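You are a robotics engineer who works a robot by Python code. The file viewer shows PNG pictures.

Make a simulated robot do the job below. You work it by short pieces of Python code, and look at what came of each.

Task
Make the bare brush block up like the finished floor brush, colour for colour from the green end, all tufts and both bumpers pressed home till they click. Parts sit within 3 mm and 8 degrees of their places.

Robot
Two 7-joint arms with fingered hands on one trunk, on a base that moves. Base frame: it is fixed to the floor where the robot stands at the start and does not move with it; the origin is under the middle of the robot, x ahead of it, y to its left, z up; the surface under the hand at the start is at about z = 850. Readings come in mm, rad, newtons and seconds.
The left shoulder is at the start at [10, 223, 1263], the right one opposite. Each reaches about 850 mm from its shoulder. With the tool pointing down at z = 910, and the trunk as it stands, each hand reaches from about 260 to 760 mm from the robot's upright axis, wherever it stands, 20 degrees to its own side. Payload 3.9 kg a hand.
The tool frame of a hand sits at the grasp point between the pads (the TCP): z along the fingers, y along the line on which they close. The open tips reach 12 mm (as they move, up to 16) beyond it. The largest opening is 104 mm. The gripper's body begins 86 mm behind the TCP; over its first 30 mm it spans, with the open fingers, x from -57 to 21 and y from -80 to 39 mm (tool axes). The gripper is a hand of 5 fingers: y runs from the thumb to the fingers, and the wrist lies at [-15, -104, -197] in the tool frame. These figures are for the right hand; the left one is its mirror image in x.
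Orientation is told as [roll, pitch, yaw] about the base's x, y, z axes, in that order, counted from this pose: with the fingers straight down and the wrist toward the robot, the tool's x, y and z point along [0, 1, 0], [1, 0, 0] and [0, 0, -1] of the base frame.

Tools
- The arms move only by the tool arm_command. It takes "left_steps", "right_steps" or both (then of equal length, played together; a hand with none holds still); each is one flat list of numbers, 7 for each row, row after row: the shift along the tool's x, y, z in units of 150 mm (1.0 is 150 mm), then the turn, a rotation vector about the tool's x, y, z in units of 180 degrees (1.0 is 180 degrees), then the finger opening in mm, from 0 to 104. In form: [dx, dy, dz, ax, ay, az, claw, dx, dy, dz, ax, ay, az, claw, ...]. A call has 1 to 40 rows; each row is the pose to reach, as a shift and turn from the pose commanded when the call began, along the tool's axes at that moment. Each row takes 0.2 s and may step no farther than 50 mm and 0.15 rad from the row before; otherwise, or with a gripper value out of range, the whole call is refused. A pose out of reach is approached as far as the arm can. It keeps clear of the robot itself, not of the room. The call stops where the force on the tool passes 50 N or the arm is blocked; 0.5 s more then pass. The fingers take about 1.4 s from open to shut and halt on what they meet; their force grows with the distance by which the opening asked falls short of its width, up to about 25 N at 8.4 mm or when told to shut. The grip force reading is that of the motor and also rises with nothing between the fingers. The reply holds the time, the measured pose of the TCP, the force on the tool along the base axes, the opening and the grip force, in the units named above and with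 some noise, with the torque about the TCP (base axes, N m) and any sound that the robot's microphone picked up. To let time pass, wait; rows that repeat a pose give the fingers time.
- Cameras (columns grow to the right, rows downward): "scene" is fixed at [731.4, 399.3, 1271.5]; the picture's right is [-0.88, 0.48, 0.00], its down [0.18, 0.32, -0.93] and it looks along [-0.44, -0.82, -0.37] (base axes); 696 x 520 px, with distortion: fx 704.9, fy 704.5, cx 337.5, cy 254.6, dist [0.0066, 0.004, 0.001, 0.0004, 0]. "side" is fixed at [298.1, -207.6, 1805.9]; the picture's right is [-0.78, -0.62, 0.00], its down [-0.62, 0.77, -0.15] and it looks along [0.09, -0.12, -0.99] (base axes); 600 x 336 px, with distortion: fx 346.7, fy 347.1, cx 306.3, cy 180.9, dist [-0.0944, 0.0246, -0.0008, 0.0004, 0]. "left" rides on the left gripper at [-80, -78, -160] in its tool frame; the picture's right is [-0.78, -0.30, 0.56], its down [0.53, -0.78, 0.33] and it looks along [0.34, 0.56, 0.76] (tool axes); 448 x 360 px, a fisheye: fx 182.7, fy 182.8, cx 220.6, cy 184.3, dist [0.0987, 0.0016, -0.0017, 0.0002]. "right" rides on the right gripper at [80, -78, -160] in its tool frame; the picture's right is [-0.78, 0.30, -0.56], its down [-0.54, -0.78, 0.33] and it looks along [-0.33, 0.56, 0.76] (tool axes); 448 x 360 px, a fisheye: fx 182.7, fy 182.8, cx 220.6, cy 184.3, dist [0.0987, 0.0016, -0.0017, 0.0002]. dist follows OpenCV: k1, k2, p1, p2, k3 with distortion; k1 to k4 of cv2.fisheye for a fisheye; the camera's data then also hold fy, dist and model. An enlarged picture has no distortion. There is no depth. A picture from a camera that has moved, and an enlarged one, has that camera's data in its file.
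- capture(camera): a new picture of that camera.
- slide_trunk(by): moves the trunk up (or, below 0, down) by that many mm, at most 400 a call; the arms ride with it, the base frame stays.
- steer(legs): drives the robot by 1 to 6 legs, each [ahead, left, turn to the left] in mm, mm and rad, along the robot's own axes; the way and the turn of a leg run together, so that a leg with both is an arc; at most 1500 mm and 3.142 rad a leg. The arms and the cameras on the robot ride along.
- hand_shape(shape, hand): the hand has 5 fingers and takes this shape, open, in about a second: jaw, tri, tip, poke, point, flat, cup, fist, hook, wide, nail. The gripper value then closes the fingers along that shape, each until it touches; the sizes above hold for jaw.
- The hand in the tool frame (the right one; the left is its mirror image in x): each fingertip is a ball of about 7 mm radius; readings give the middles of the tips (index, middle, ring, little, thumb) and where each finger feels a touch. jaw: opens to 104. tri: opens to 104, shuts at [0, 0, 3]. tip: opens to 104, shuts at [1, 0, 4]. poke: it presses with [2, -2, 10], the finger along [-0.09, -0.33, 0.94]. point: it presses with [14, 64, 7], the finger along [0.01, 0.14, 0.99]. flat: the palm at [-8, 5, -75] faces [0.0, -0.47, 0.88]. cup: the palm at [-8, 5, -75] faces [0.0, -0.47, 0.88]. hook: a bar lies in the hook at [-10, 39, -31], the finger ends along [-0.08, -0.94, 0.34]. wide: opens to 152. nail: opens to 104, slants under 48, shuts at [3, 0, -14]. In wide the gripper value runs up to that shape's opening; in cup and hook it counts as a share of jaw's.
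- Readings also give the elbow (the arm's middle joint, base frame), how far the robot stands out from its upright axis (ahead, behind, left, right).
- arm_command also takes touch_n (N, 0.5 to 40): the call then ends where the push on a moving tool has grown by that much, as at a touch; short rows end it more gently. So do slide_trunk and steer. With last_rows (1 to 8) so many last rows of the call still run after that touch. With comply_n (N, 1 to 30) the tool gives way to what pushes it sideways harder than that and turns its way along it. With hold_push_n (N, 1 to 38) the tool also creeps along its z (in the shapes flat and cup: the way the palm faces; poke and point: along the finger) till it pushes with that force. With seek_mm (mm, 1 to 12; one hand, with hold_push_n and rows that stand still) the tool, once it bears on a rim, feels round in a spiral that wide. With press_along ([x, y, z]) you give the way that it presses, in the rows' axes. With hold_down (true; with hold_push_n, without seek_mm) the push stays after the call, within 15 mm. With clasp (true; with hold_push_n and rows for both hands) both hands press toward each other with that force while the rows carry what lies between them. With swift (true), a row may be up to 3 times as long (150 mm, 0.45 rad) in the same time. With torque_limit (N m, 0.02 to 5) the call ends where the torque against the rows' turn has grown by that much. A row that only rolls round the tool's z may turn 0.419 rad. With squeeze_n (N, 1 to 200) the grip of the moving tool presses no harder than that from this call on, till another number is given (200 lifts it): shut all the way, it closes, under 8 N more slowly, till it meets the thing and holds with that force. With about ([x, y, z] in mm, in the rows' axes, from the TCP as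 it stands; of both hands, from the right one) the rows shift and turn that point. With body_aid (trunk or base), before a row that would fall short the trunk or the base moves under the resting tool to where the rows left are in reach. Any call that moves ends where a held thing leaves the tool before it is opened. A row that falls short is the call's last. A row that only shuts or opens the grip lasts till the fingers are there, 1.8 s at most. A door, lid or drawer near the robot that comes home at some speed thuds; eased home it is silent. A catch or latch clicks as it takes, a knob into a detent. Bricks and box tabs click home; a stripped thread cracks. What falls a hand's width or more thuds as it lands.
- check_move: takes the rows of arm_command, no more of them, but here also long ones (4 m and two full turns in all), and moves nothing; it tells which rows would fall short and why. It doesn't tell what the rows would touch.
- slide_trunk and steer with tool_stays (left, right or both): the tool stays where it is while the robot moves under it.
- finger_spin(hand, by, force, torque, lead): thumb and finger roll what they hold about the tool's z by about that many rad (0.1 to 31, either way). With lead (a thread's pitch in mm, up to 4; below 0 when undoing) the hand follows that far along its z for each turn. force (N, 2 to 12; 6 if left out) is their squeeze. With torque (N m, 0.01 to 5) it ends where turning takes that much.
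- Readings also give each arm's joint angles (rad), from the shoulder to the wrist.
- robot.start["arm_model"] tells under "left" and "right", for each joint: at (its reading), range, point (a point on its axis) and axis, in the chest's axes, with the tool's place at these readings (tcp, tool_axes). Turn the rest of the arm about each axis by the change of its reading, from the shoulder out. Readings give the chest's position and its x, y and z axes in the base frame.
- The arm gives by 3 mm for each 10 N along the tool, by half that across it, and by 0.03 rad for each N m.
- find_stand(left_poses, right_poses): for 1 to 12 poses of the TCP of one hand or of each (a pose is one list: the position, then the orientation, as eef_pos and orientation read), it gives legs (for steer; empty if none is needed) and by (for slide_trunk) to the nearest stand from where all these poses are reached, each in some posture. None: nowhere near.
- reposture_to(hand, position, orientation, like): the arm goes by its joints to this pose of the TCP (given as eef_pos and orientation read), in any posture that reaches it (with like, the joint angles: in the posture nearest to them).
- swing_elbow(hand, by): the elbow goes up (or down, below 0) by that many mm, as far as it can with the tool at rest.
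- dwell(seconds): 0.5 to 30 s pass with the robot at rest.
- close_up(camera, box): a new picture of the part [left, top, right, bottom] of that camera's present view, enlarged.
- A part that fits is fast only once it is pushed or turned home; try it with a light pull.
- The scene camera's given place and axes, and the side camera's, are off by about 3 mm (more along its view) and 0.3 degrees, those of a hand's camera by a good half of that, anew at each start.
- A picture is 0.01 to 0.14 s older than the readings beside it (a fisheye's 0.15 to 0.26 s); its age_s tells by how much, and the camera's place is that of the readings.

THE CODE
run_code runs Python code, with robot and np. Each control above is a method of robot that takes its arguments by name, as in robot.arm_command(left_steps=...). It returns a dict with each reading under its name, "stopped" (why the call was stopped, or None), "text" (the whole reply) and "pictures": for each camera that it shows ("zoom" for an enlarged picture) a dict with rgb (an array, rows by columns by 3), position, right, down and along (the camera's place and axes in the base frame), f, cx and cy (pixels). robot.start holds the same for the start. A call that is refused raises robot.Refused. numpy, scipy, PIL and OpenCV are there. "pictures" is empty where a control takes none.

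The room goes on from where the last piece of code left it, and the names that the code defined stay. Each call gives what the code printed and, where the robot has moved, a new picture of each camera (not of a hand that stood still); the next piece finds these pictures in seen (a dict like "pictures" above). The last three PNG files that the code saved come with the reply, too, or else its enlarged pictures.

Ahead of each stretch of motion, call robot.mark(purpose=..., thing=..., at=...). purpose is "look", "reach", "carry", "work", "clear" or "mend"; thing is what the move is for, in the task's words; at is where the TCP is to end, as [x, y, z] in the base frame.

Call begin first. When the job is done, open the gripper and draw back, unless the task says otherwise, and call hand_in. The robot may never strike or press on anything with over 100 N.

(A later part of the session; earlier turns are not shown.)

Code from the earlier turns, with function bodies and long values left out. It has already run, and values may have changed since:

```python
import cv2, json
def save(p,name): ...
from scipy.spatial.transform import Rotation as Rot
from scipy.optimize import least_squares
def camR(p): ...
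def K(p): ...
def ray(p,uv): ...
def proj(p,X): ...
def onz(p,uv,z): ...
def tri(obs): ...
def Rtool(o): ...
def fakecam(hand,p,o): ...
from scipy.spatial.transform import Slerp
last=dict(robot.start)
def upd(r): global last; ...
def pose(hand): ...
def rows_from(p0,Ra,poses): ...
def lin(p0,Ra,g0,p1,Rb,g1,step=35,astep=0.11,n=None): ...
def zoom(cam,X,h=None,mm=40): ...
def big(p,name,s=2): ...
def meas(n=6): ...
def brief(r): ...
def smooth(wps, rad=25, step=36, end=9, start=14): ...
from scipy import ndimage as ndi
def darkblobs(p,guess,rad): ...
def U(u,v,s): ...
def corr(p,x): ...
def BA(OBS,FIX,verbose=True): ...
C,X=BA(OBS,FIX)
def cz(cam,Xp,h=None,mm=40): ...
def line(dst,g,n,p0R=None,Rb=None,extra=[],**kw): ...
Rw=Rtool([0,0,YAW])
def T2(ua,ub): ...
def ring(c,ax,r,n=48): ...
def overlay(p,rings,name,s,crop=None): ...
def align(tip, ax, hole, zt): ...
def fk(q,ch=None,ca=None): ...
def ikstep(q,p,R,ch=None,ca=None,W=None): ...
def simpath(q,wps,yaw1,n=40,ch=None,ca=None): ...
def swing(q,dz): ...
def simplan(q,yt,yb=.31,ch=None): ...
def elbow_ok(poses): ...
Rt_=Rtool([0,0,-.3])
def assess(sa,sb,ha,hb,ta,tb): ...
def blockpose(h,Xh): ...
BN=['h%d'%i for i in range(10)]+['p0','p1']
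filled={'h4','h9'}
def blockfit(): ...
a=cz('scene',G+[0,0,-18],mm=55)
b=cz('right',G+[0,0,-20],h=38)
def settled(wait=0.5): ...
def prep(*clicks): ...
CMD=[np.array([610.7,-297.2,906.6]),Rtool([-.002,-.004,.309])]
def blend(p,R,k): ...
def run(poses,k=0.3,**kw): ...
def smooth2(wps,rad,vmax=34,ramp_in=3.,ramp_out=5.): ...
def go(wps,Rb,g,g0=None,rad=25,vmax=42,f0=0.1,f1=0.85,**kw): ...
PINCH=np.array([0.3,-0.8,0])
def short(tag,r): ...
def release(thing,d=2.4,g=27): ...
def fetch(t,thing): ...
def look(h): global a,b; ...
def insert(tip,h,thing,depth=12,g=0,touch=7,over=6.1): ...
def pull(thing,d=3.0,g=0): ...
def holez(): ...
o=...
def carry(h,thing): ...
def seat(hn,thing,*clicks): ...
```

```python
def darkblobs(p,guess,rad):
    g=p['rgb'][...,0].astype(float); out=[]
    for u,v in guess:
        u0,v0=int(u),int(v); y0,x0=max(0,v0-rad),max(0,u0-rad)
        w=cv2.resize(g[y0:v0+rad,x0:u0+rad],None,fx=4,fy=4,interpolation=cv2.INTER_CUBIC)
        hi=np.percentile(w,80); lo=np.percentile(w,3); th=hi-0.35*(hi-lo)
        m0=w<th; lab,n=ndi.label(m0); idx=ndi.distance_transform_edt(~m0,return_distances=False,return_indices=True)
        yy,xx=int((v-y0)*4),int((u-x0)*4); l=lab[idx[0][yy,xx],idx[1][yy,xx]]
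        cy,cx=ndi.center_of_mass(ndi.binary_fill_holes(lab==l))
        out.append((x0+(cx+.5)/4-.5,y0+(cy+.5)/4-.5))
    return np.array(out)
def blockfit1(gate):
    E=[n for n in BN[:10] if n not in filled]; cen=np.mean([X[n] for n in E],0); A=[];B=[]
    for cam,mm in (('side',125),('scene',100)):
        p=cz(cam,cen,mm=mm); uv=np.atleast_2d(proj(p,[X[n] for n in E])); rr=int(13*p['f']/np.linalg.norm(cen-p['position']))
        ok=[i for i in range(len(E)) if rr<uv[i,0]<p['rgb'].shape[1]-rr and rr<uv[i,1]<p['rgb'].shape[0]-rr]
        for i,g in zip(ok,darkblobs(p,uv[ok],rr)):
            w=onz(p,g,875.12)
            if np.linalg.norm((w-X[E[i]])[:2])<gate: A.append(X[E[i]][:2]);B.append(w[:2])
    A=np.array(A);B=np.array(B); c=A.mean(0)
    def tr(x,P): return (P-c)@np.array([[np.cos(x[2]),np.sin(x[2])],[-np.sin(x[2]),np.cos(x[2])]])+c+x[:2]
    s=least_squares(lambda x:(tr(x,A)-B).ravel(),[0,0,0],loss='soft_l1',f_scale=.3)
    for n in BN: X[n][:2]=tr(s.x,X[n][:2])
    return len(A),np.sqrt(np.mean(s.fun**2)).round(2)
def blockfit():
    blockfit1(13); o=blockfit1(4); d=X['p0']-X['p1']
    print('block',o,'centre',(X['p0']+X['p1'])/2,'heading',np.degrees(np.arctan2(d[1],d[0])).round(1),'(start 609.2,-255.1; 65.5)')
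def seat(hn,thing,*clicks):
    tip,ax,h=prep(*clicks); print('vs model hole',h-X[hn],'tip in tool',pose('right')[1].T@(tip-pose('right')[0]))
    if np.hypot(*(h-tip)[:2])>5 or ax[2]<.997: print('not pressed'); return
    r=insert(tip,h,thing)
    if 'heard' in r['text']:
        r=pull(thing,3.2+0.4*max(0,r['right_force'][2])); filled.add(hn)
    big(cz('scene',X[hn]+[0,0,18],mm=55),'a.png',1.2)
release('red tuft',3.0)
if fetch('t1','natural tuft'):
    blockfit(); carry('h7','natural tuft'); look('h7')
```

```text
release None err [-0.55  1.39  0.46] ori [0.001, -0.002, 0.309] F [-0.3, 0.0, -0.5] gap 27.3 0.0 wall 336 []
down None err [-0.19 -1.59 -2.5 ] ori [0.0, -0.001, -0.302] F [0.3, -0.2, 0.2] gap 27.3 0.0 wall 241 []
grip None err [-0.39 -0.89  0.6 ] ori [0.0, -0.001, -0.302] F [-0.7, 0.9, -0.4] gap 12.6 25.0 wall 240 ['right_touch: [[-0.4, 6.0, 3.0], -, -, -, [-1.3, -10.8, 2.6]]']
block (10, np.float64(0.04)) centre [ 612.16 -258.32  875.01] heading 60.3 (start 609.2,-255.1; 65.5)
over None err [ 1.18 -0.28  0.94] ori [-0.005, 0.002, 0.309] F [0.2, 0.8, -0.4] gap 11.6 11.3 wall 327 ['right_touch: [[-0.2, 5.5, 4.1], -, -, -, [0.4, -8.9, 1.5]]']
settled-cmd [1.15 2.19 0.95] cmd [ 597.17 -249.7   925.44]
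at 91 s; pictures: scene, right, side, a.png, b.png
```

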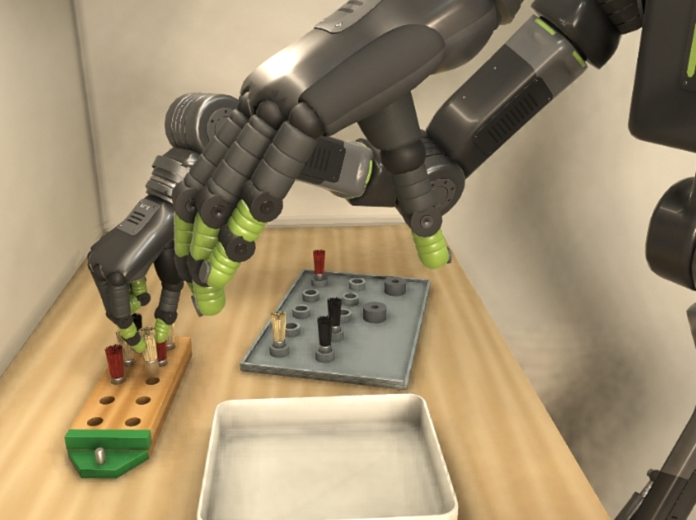

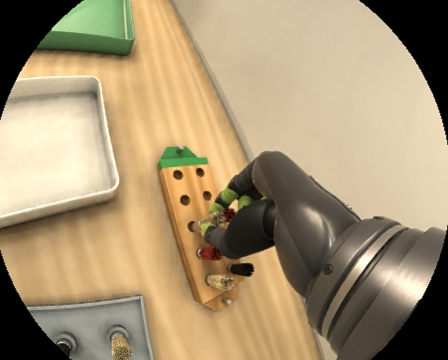

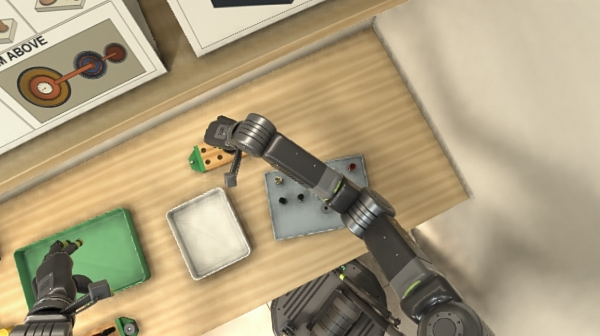

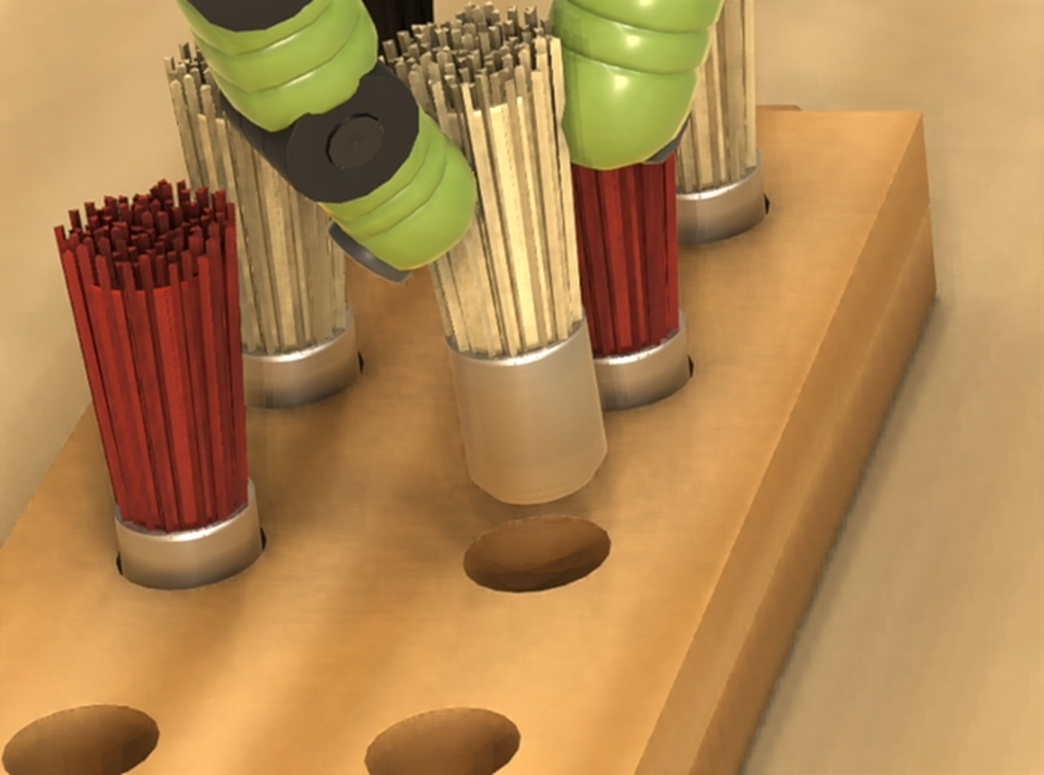

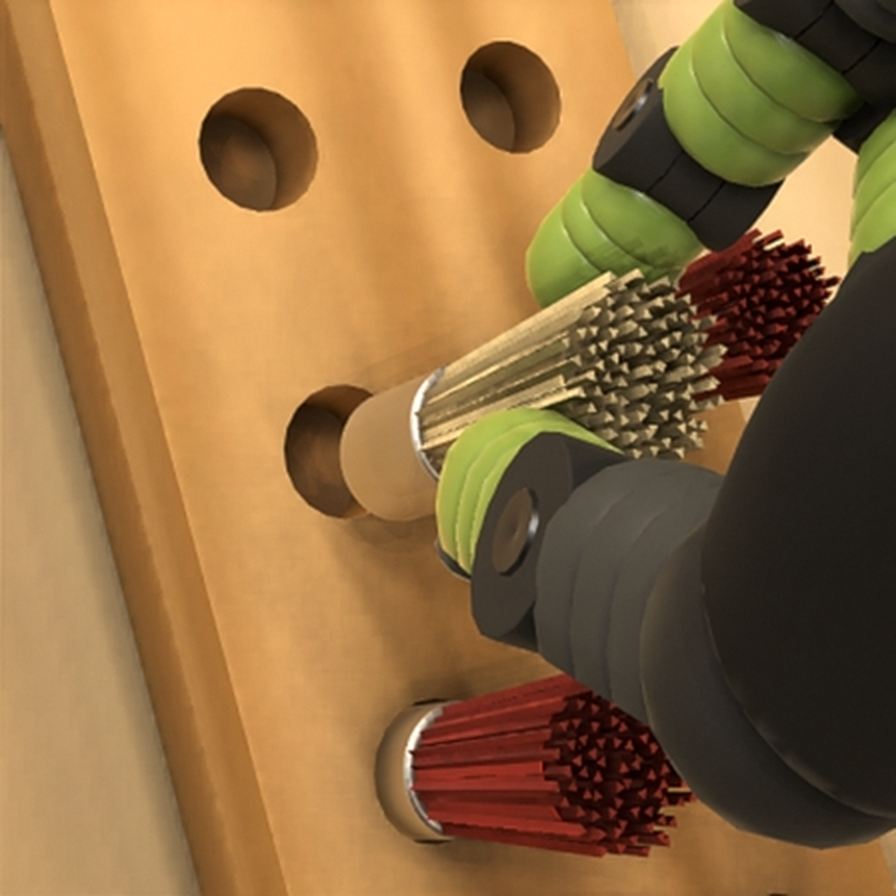

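```python
seat('h7','natural tuft',(537.5,457),(399,455),(537.5,553.5),(346,451.5),(473,48),(646,365))
```

```text
tip [ 595.92 -249.4   884.34] hole [ 597.06 -247.5   876.39] shift [ 1.14  1.9  -7.95] tilt 1.8 [0.03 0.   1.  ] [0.5, 0.5] [0.0, 0.0] [0.1, 0.1]
moved since [ 0. -0.  0.]
vs model hole [0.3  2.08 1.23] tip in tool [-0.84 -2.8  42.06]
press stopped in row 6 (right hand): the force on the tool changed by as much as was asked; the commanded pose now lies on the row's line, as far along as the tool got err [-0.11  0.59 13.74] ori [-0.003, -0.004, 0.31] F [0.3, -1.2, 3.3] gap 10.6 18.8 wall 325 ['right_touch: [[-0.4, 6.3, 3.3], -, -, -, [-0.2, -9.2, 2.3]]']
off expected home [-0.11  0.59 10.74]
at 92 s; pictures: scene, right, side, c.png, a.png
```

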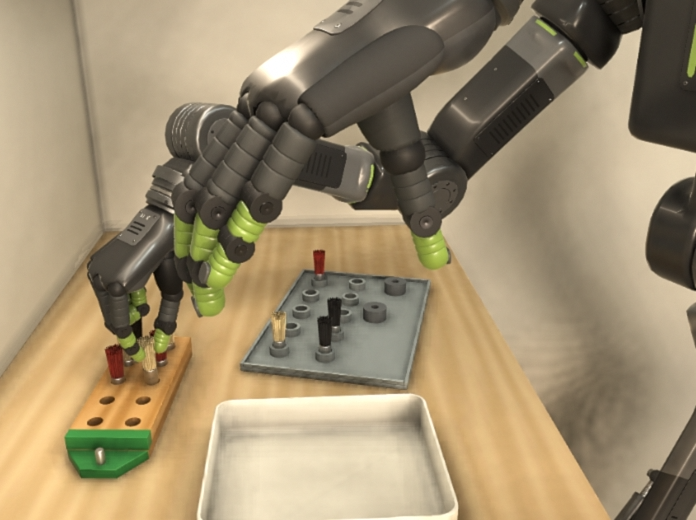

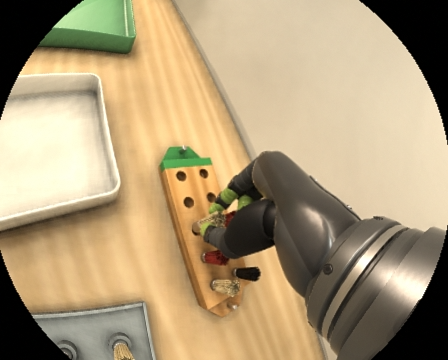

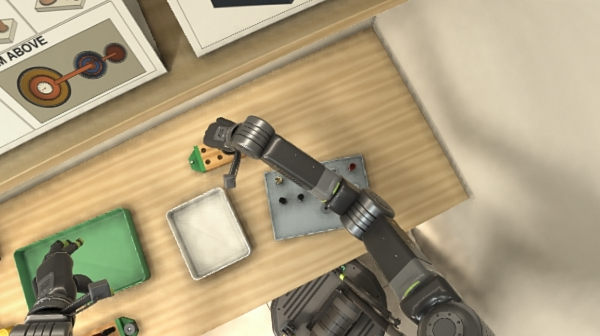

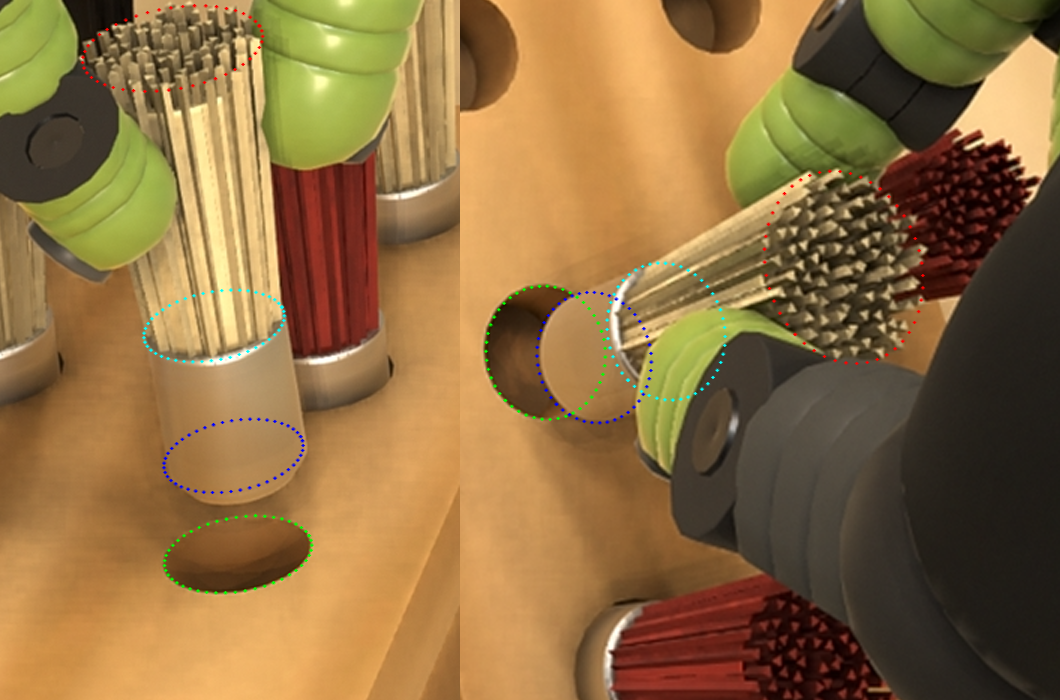

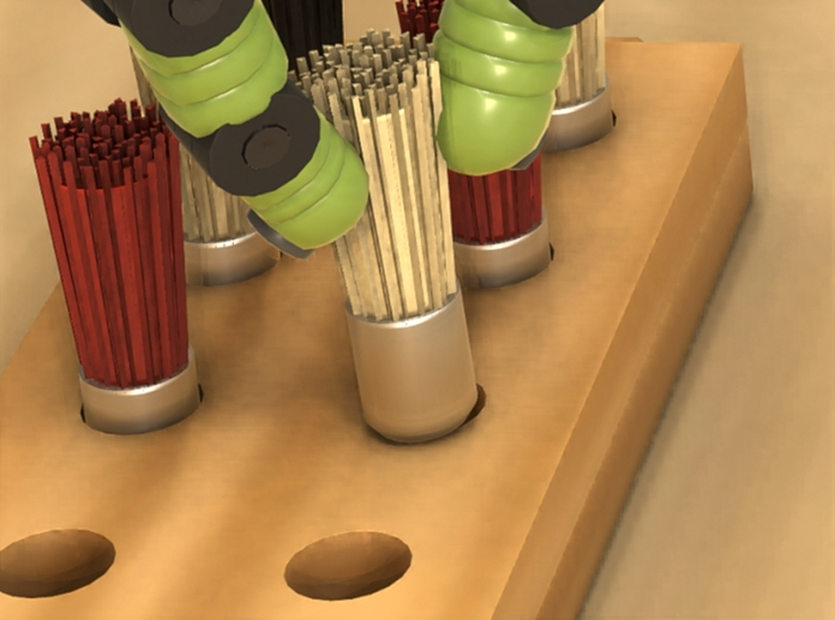

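```python
look('h7'); print(proj(a,X['h7'])*1.5,proj(b,X['h7'])*2,proj(b,X['h6'])*2,proj(b,X['h1'])*2)
```

```text
settled-cmd [ 0.94  1.14 -0.24] cmd [ 599.01 -246.49  916.8 ]
[536.19 553.39] [347.9  464.71] [256.13 150.66] [512.09  94.76]
at 92 s; pictures: a.png, b.png
```

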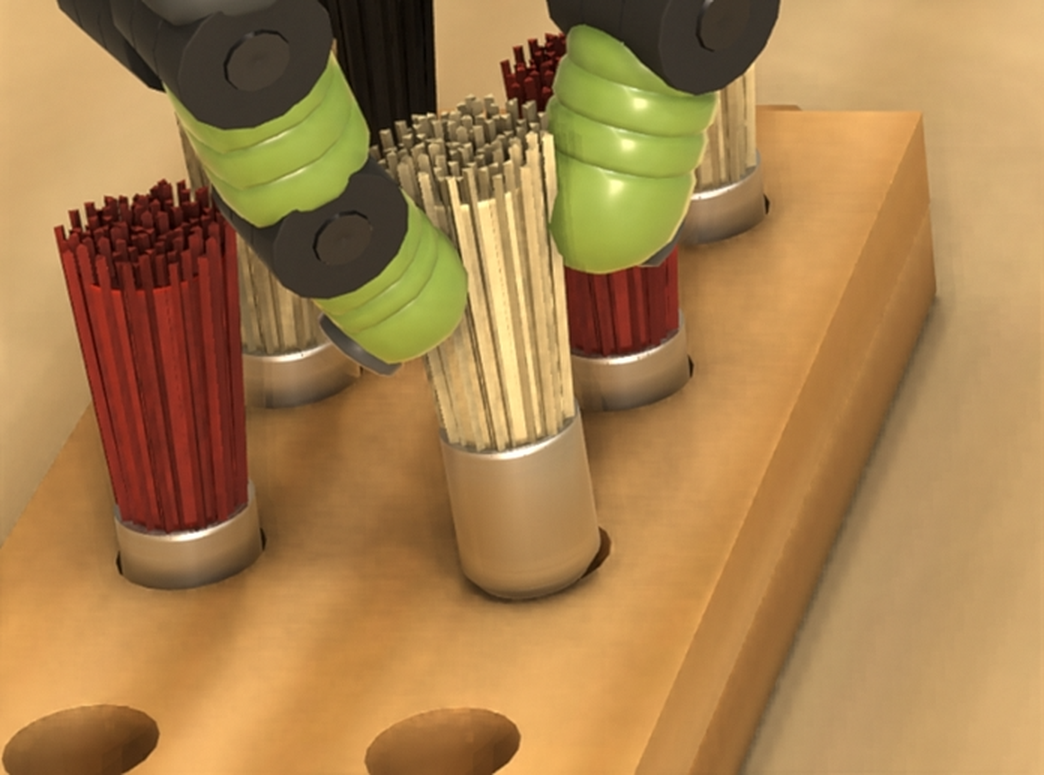

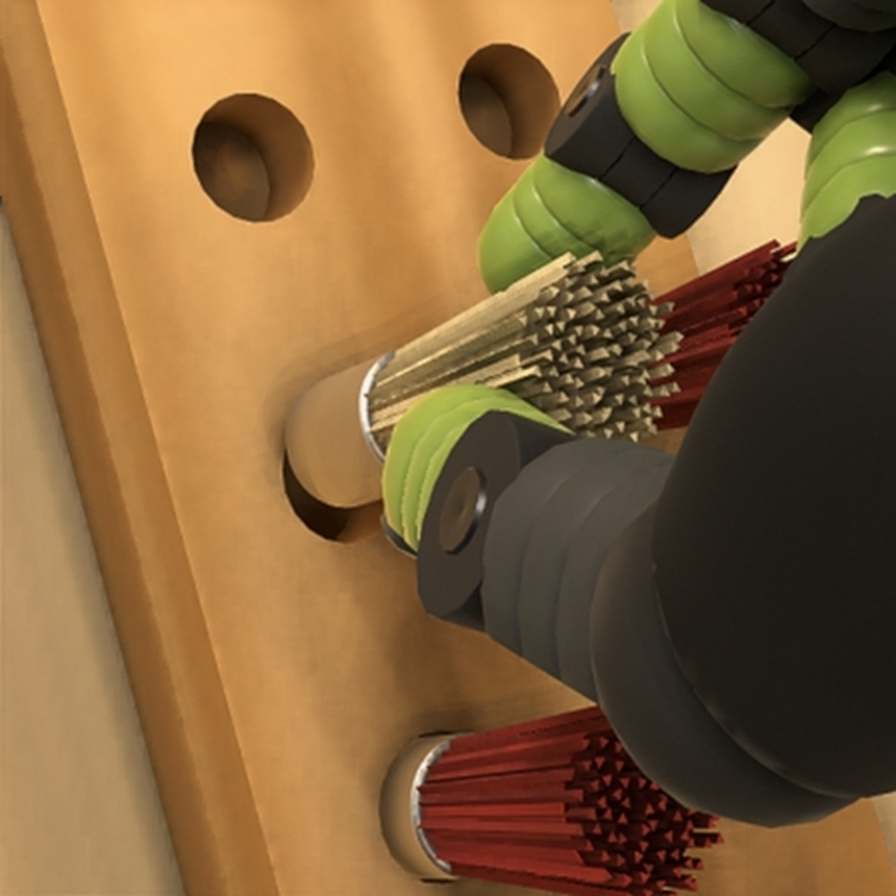

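```python
def insert(tip,h,thing,depth=12,g=0,touch=7,over=6.1,purpose='work',k=0.25,above=3):
    ps,Rs=pose('right'); tt=Rs.T@(tip-ps)            # tip in the tool frame
    blend(ps,Rs,k); p0,Ra=CMD[0].copy(),CMD[1]; pe=h-Ra@tt; p1=pe+[0,0,above]; print('command shift',pe-p0)
    f=[.7,.7,.4] if p1[2]<p0[2] else [.3,.3,1]
    poses=[(p0+(p1-p0)*f,Ra,g),(p1,Ra,g)]+[(pe-[0,0,d],Ra,g) for d in np.linspace(1,depth+3,5)]
    robot.mark(purpose=purpose,thing=thing,at=list(pe-[0,0,depth]))
    r=run(poses,k=0,touch_n=touch); short('press',r)
    print('off expected home',np.array(r['right_eef_pos'])-(pe-[0,0,depth])); return r
def seat(hn,thing,*clicks,**kw):
    tip,ax,h=prep(*clicks); print('vs model hole',h-X[hn],'tip in tool',pose('right')[1].T@(tip-pose('right')[0]))
    if np.hypot(*(h-tip)[:2])>5 or ax[2]<.997: print('not pressed'); return
    r=insert(tip,X[hn],thing,**kw)
    if 'heard' in r['text']:
        r=pull(thing,3.2+0.4*max(0,r['right_force'][2])); filled.add(hn)
    big(cz('scene',X[hn]+[0,0,18],mm=55),'a.png',1.2)
seat('h7','natural tuft',(529.5,555),(345,441),(537.5,553.5),(345,472),(464,140),(601,347),purpose='mend',above=2,k=.4)
```

```text
tip [ 597.79 -247.24  874.05] hole [ 596.37 -250.02  874.7 ] shift [-1.41 -2.78  0.65] tilt 1.8 [ 0.03 -0.    1.  ] [0.1, 0.1] [0.2, 0.2] [0.4, 0.4]
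moved since [0. 0. 0.]
vs model hole [-0.39 -0.44 -0.46] tip in tool [-0.93 -2.77 42.51]
command shift [-0.34 -1.71  0.96]
press None err [-1.64 -0.36 -0.46] ori [-0.003, 0.003, 0.308] F [-0.2, -0.7, 0.2] gap 10.0 22.7 wall 325 ['heard: snap']
off expected home [-1.64 -0.36 -3.46]
pull stopped in row 4 (right hand): the held thing left the tool; the commanded pose is now the measured one err [ 0.96 -0.86 -0.34] ori [-0.003, -0.001, 0.31] F [-0.61, -0.29, -0.07] gap 0.1 25.2 wall 326 []
at 96 s; pictures: scene, right, side, c.png, a.png
```

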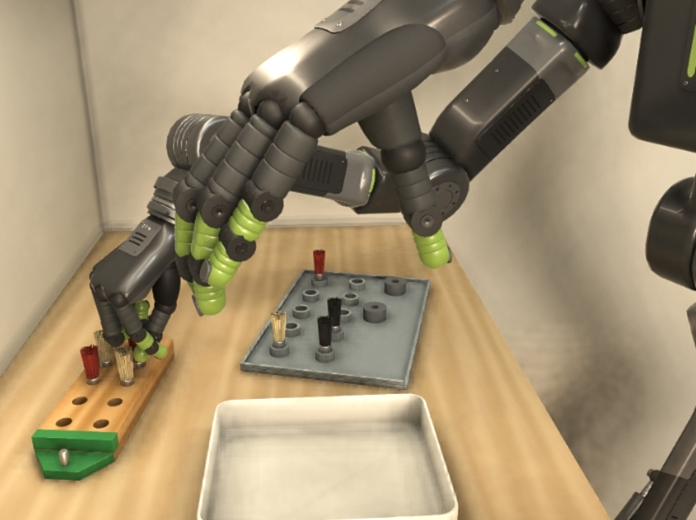

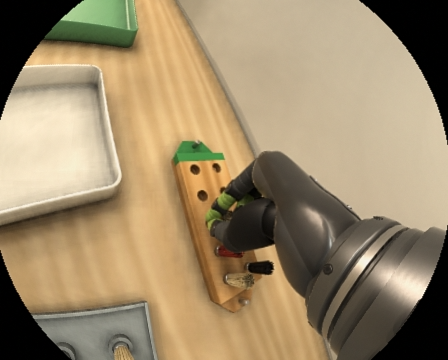

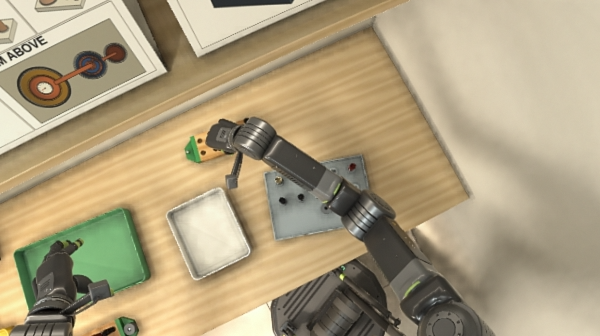

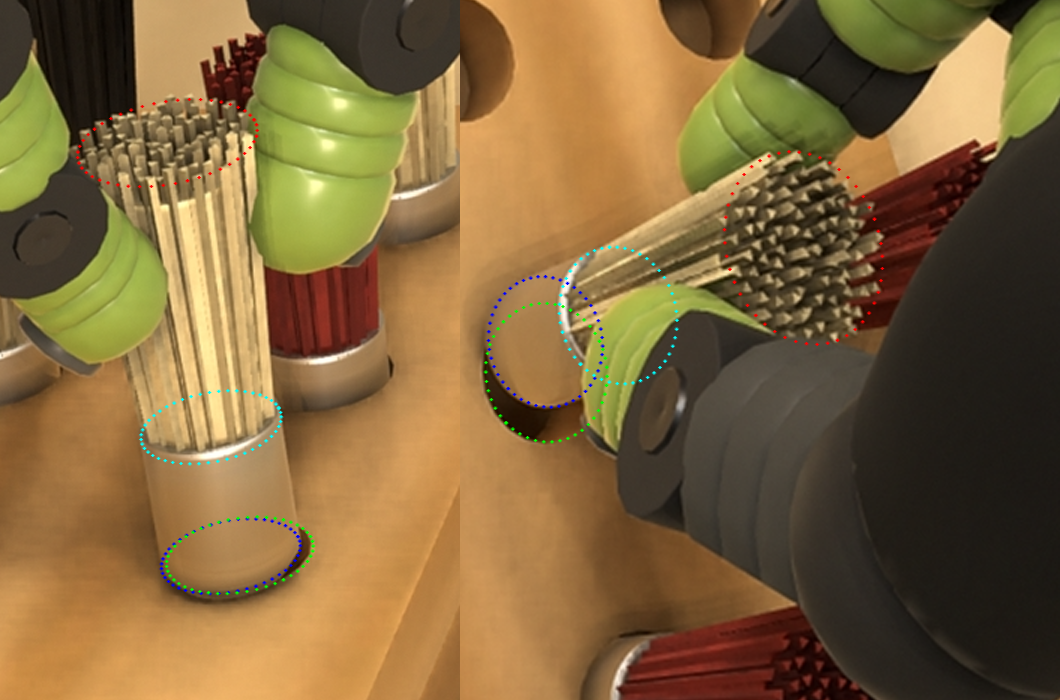

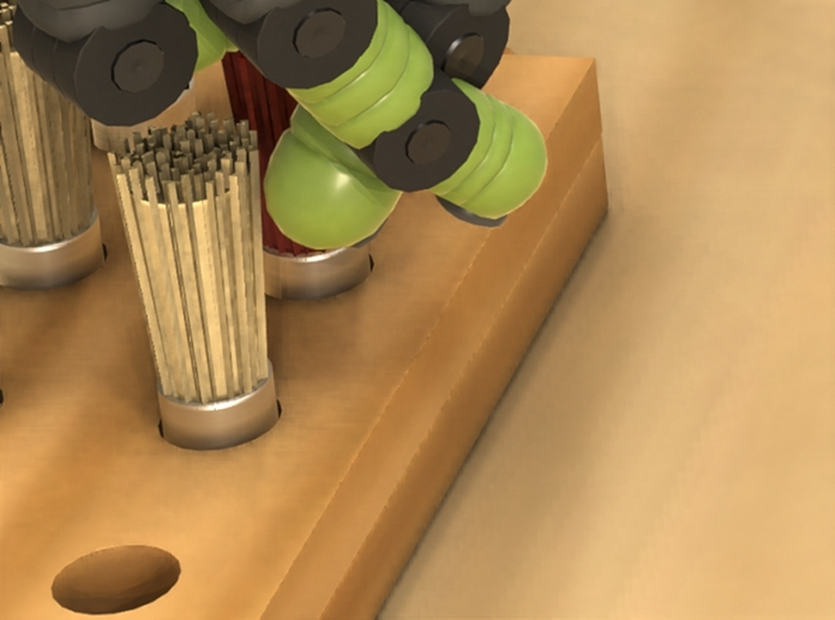

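```python
print(last['right_eef_pos'],last['right_fingertips'],[l for l in last['text'].split('\n') if 'touch' in l or 'heard' in l])
p,R=settled(0)
a=cz('scene',[630,-250,890],mm=110); big(a,'a.png',1.5)
b=cz('right',p+[0,0,-20],h=60); big(b,'b.png',2)
c=cz('left',[630,-250,890],h=30); big(c,'c.png',2) if False else None
```

```text
[600.0, -248.6, 905.6] [[4.1, -12.4, -3.9], [-8.2, -2.8, -52.8], [-25.3, -6.2, -60.8], [-36.7, -7.3, -66.0], [-5.2, 4.8, -2.9]] []
Traceback (most recent call last):
  File "code39", line 6, in <module>
    c=cz('left',[630,-250,890],h=30); big(c,'c.png',2) if False else None
  File "code12", line 2, in cz
    def cz(cam,Xp,h=None,mm=40): return corr(zoom(cam,Xp,h=h,mm=mm),C[cam])
                                                                    ~^^^^^
KeyError: 'left'
at 96 s; pictures: a.png, b.png
```

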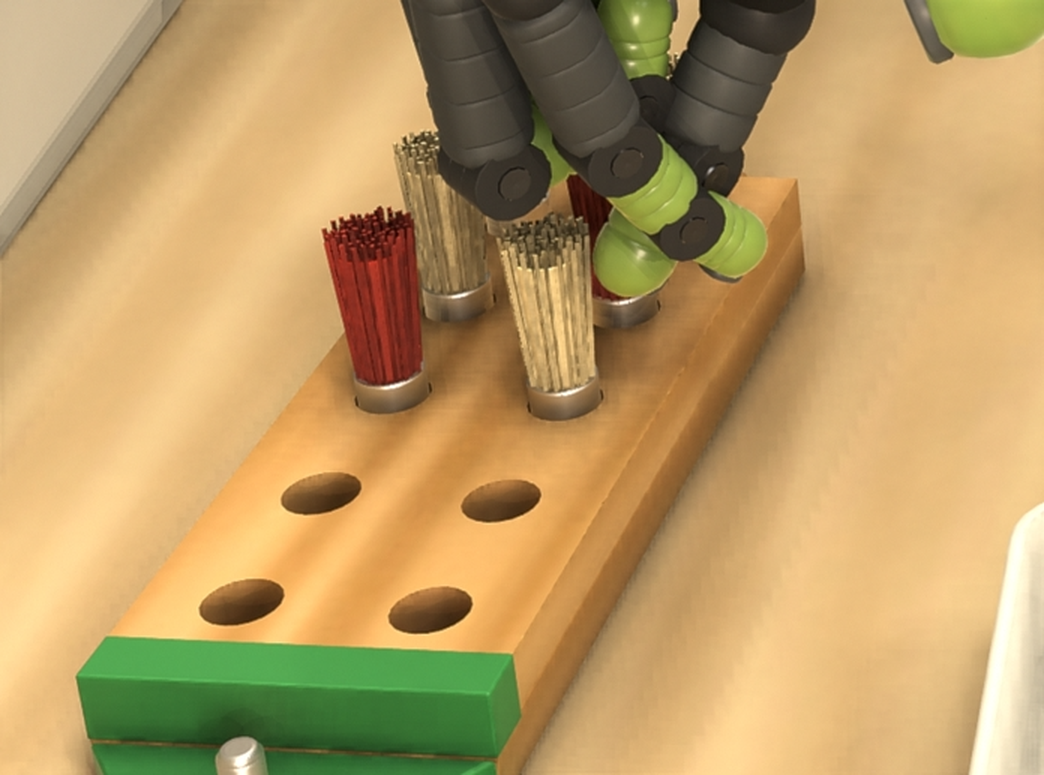

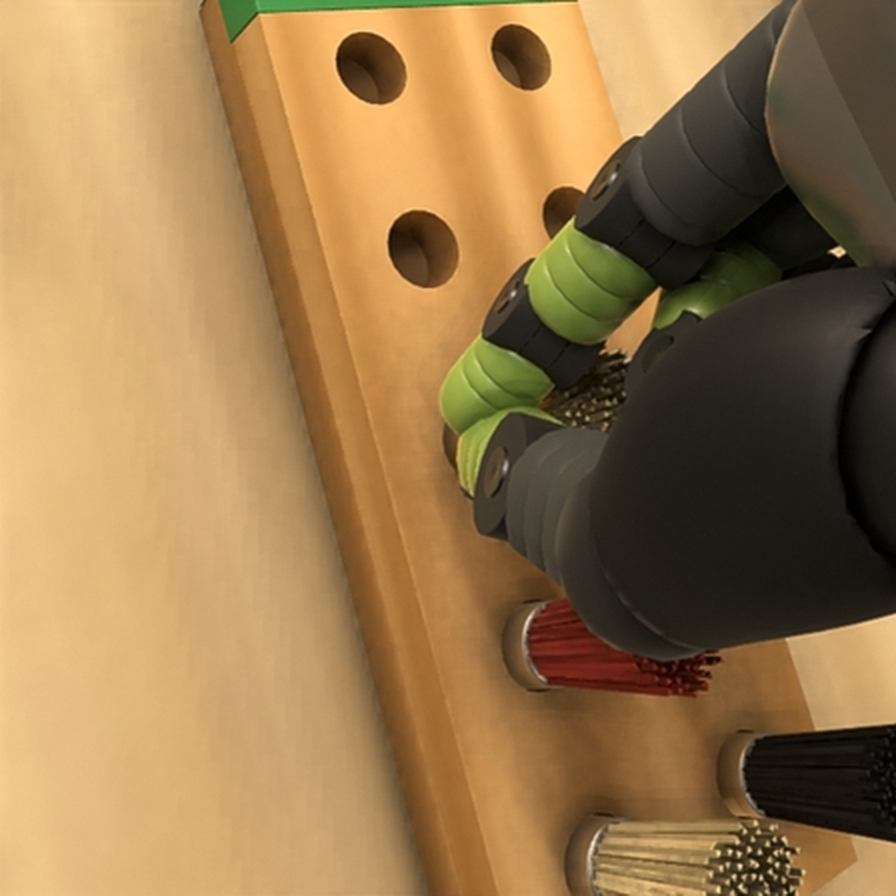

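```python
B={'h1':(321,493),'h6':(501,500),'h0':(242,601),'h5':(430,609)}
A_=np.array([X[n][:2] for n in B]); B_=np.array([onz(a,U(*B[n],1.5),875.12)[:2] for n in B]); c=A_.mean(0)
def tr(x,P): return (P-c)@np.array([[np.cos(x[2]),np.sin(x[2])],[-np.sin(x[2]),np.cos(x[2])]])+c+x[:2]
s=least_squares(lambda x:(tr(x,A_)-B_).ravel(),[0,0,0]); print(s.x,s.fun)
for n in BN: X[n][:2]=tr(s.x,X[n][:2])
filled.add('h7')
d=X['p0']-X['p1']; print((X['p0']+X['p1'])/2,np.degrees(np.arctan2(d[1],d[0])),X['h7'],R.T@(X['h7']+[0,0,38]-p))
print(proj(a,X['h7']+[0,0,38])*1.5)
```

```text
[ 25.51 -12.4   -0.06] [-0.04 -0.17  0.02 -0.05  0.04  0.06 -0.02  0.16]
[ 635.09 -269.14  875.01] 57.070342341914824 [ 620.21 -259.54  875.16] [-17.37  17.14  -6.04]
[543.46 236.4 ]
at 96 s; pictures: none, as the robot has not moved
```

```python
blend(p,R,.6)
Rm=Rtool([0,0,.165]); G=X['h7']-Rm@PINCH; G[2]=905.5; p0,Ra=CMD[0].copy(),CMD[1]
robot.mark(purpose='mend',thing='natural tuft',at=list(G))
sl=Slerp([0,1],Rot.from_matrix([Ra,Rm])); up=lambda t,z:np.r_[(p0+(G-p0)*t)[:2],z]
poses=[(up(0,912),Ra,0),(up(0,923),Ra,0),(up(.1,931),sl(.15).as_matrix(),10),(up(.4,935),sl(.45).as_matrix(),22),(up(.75,935),sl(.8).as_matrix(),27),(up(.95,932),Rm,27),(up(1,928),Rm,27)]
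elbow_ok(poses); r=run(poses); short('over',r); print(r['right_fingertips'])
ft=np.array(r['right_fingertips'])
if not r['stopped'] and ft[0,1]>17 and ft[4,1]<-17:
    r=run([(G+[0,0,14],Rm,27),(G+[0,0,5],Rm,27),(G,Rm,27),(G,Rm,0)],squeeze_n=11); short('grip',r)
    if 8<r['right_finger_gap']<17: r=pull('natural tuft',3.0)
big(cz('scene',X['h7']+[0,0,18],mm=55),'a.png',1.2)
```

```text
over None err [ 0.15  0.3  -1.7 ] ori [0.0, 0.003, 0.169] F [-0.5, 0.2, -0.8] gap 25.2 0.0 wall 341 []
[[0.5, 19.8, 4.1], [-8.7, -4.3, -46.0], [-24.9, -7.1, -56.4], [-36.3, -8.3, -61.8], [0.0, -21.5, 3.1]]
grip None err [-0.35 -0.6  -0.2 ] ori [-0.002, 0.003, 0.169] F [-0.4, -0.4, 0.1] gap 13.5 7.7 wall 339 ['right_touch: [[0.1, 7.2, 3.2], -, -, -, [0.0, -9.2, 2.6]]']
pull None err [-0.64  0.48 -1.44] ori [-0.002, 0.003, 0.169] F [0.24, 0.44, -2.02] gap 13.2 5.3 wall 339 ['right_touch: [[0.0, 6.8, 3.6], -, -, -, [-0.9, -8.7, 2.3]]']
at 101 s; pictures: scene, right, side, a.png
```

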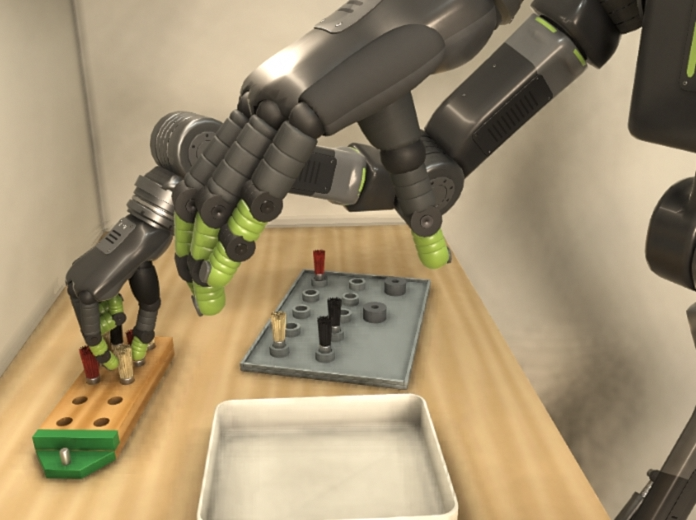

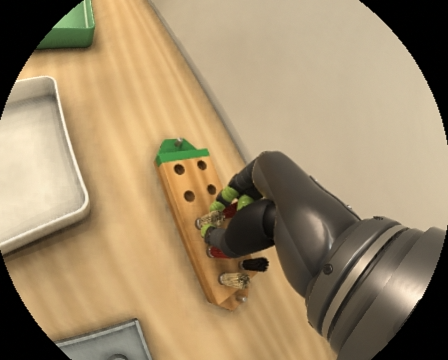

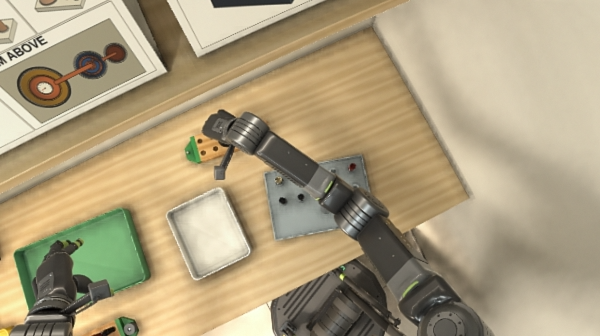

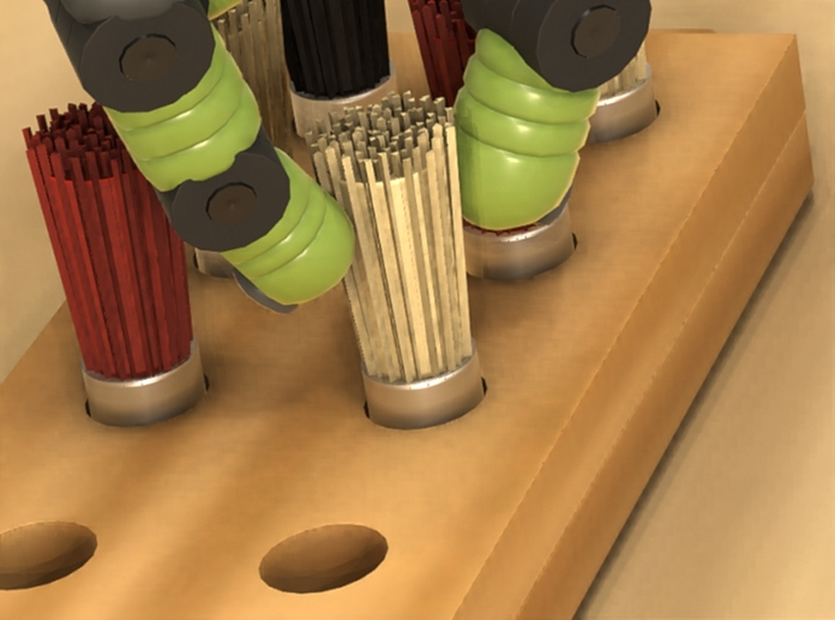

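```python
p0,Ra=CMD[0].copy(),CMD[1]; dst=p0+np.r_[np.array([594,-248.5])-X['h7'][:2],0]; Rb=Rot.from_euler('z',.14).as_matrix()@Ra
robot.mark(purpose='mend',thing='brush block',at=list(dst-[0,0,2.5]))
sl=Slerp([0,1],Rot.from_matrix([Ra,Rb])); u=(1-np.cos(np.pi*np.arange(1,7)/6))/2
r=run([(p0+(dst-p0)*t,sl(t).as_matrix(),0) for t in u],k=0); short('slide',r)
if not r['stopped']: release('natural tuft',2.6)
for n,P in dict(h0=(655.56,-197.1),h1=(640.72,-229.88),h2=(625.86,-262.62),h3=(611.03,-295.4),h4=(596.18,-328.18),h5=(622.79,-182.23),h6=(607.94,-215.01),h7=(593.11,-247.81),h8=(578.28,-280.57),h9=(563.44,-313.33),p0=(656.39,-151.56),p1=(562.09,-358.67)).items(): X[n][:2]=P
a=cz('scene',[615,-230,885],mm=110); overlay(a,[(ring(X[n],[0,0,1],7.4),(0,255,0)) for n in BN[:10]],'a.png',1.5);
```

```text
slide None err [-1.03  0.34 -1.04] ori [-0.002, 0.001, 0.303] F [-0.1, 0.4, -1.3] gap 12.2 4.9 wall 323 ['right_touch: [[-0.2, 6.8, 3.8], -, -, -, [-1.4, -8.3, 2.9]]']
release None err [-0.23  0.04 -0.34] ori [-0.002, 0.005, 0.3] F [-0.2, -0.3, -0.4] gap 24.8 0.0 wall 323 []
at 105 s; pictures: scene, right, side, a.png
```

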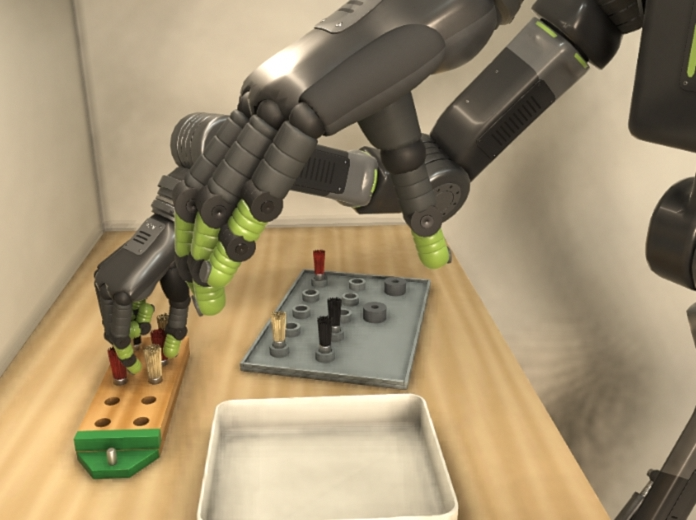

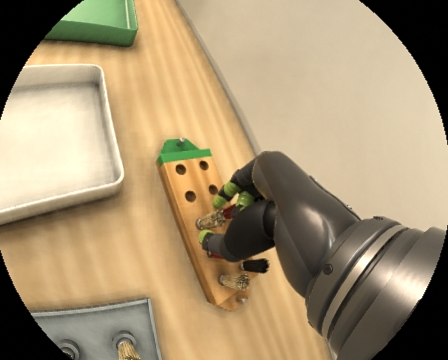

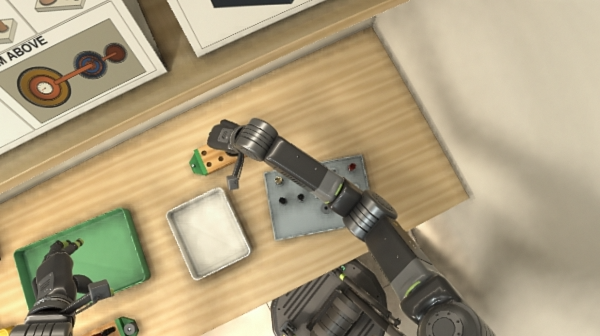

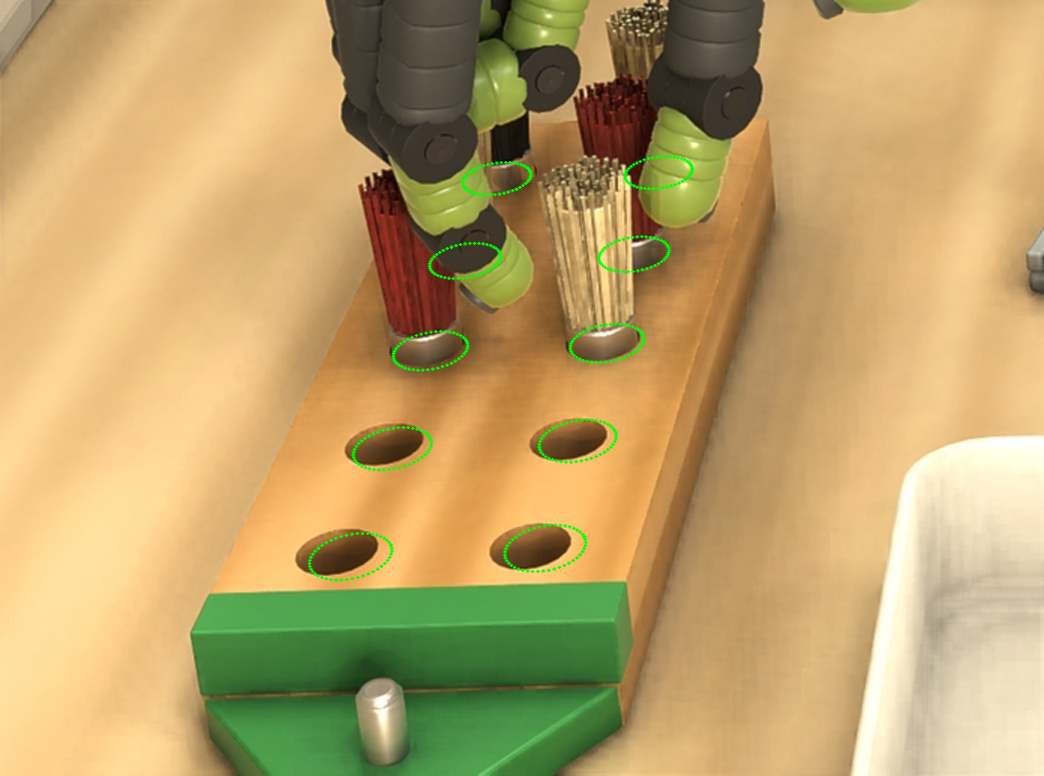

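```python
rg=[(ring(X[n],[0,0,1],8.8),(0,255,0)) for n in ('t0','t4','t5','t6')]+[(ring(X[n],[0,0,1],15.9),(0,255,0)) for n in ('b0','b1')]
overlay(cz('scene',[335,-310,885],mm=120),rg,'a.png',1.6); overlay(cz('side',[335,-310,885],mm=170),rg,'b.png',2);
```

```text
at 105 s; pictures: a.png, b.png
```

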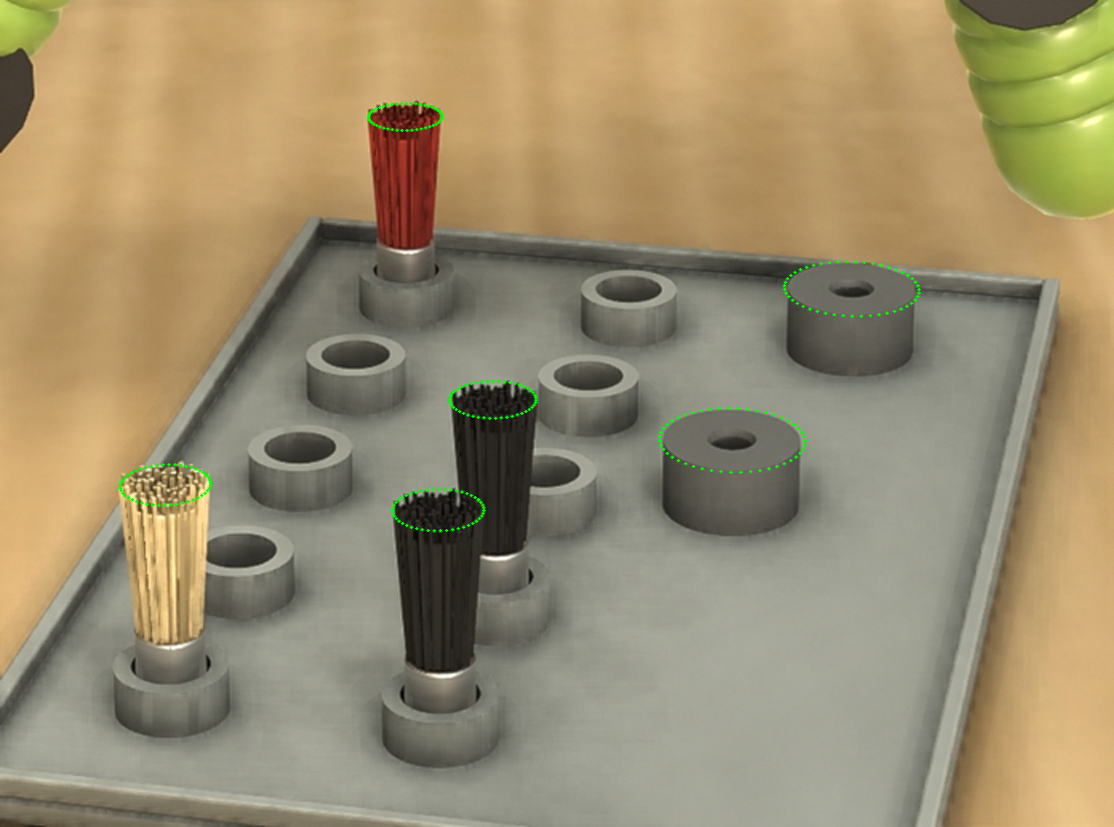

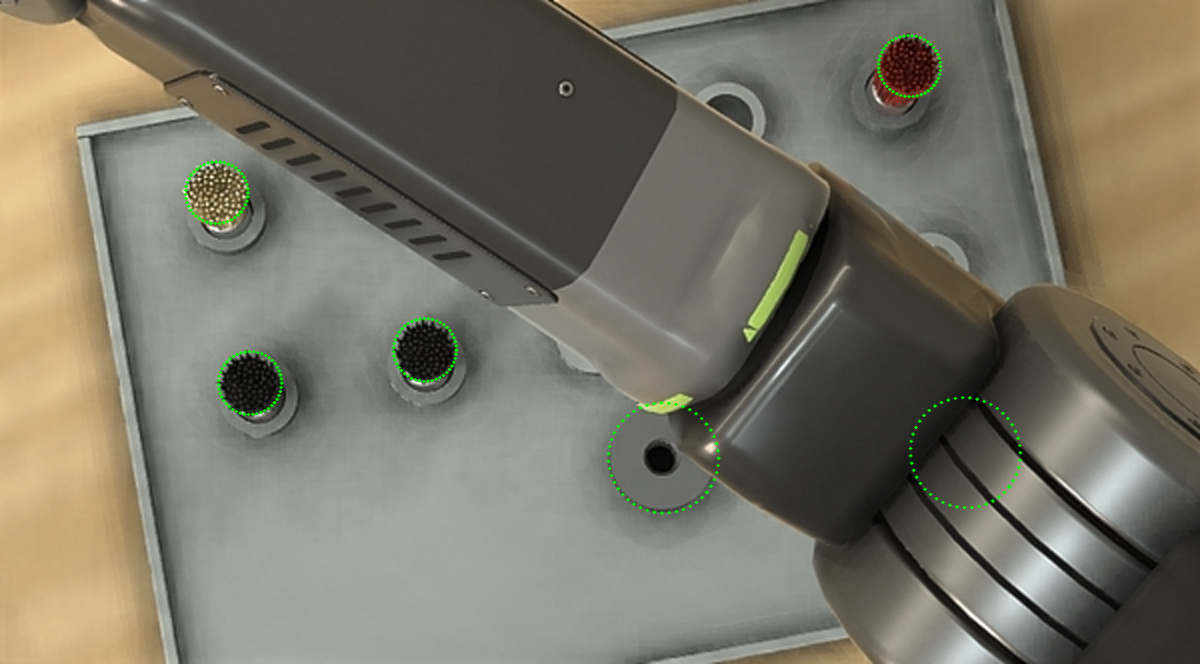

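```python
SQ=14
def fetch(t,thing):
    G=X[t]-Rt_@PINCH; G[2]=900.5; p0=CMD[0]
    robot.mark(purpose='reach',thing=thing,at=list(G))
    r=go([[p0[0],p0[1],958],[G[0],G[1],958],G],Rt_,27,rad=[28,32]); short('down',r)
    if r['stopped'] or np.hypot(*r['err'][:2])>4.5: return False
    r=run([(G,Rt_,27),(G,Rt_,0)] if np.linalg.norm((CMD[0]-G)[:2])>.8 else [(CMD[0],CMD[1],0)],squeeze_n=SQ); short('grip',r)
    return (not r['stopped']) and 6<r['right_finger_gap']<17
def carry(h,thing):
    p0=CMD[0]; H=X[h]-Rw@PINCH+[0,0,50]
    robot.mark(purpose='carry',thing=thing,at=list(H-[0,0,19]))
    r=go([[p0[0],p0[1],978],[H[0],H[1],978],H],Rw,0,rad=[30,30],vmax=40,f0=.14); short('over',r)
if fetch('t0','natural tuft'):
    blockfit(); carry('h1','natural tuft'); look('h1')
```

```text
down None err [-1.22  1.26 -1.1 ] ori [-0.002, -0.001, -0.298] F [0.6, 0.5, -0.9] gap 24.8 0.2 wall 266 []
grip None err [-0.55  1.28 -1.27] ori [-0.002, -0.001, -0.298] F [0.06, -0.08, 0.09] gap 10.1 14.1 wall 266 ['right_touch: [[-0.4, 6.8, 4.0], -, -, -, [-0.8, -9.7, 1.9]]']
block (8, np.float64(0.05)) centre [ 609.64 -256.27  875.01] heading 64.0 (start 609.2,-255.1; 65.5)
over None err [-0.95 -1.25  1.44] ori [0.001, -0.003, 0.303] F [-0.4, -0.6, 0.4] gap 10.0 13.3 wall 362 ['right_touch: [[-1.5, 6.9, 4.6], -, -, -, [-1.5, -9.9, 2.3]]']
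settled-cmd [ 1.31 -0.64 -0.26] cmd [ 642.37 -232.33  925.59]
at 112 s; pictures: scene, right, side, a.png, b.png
```

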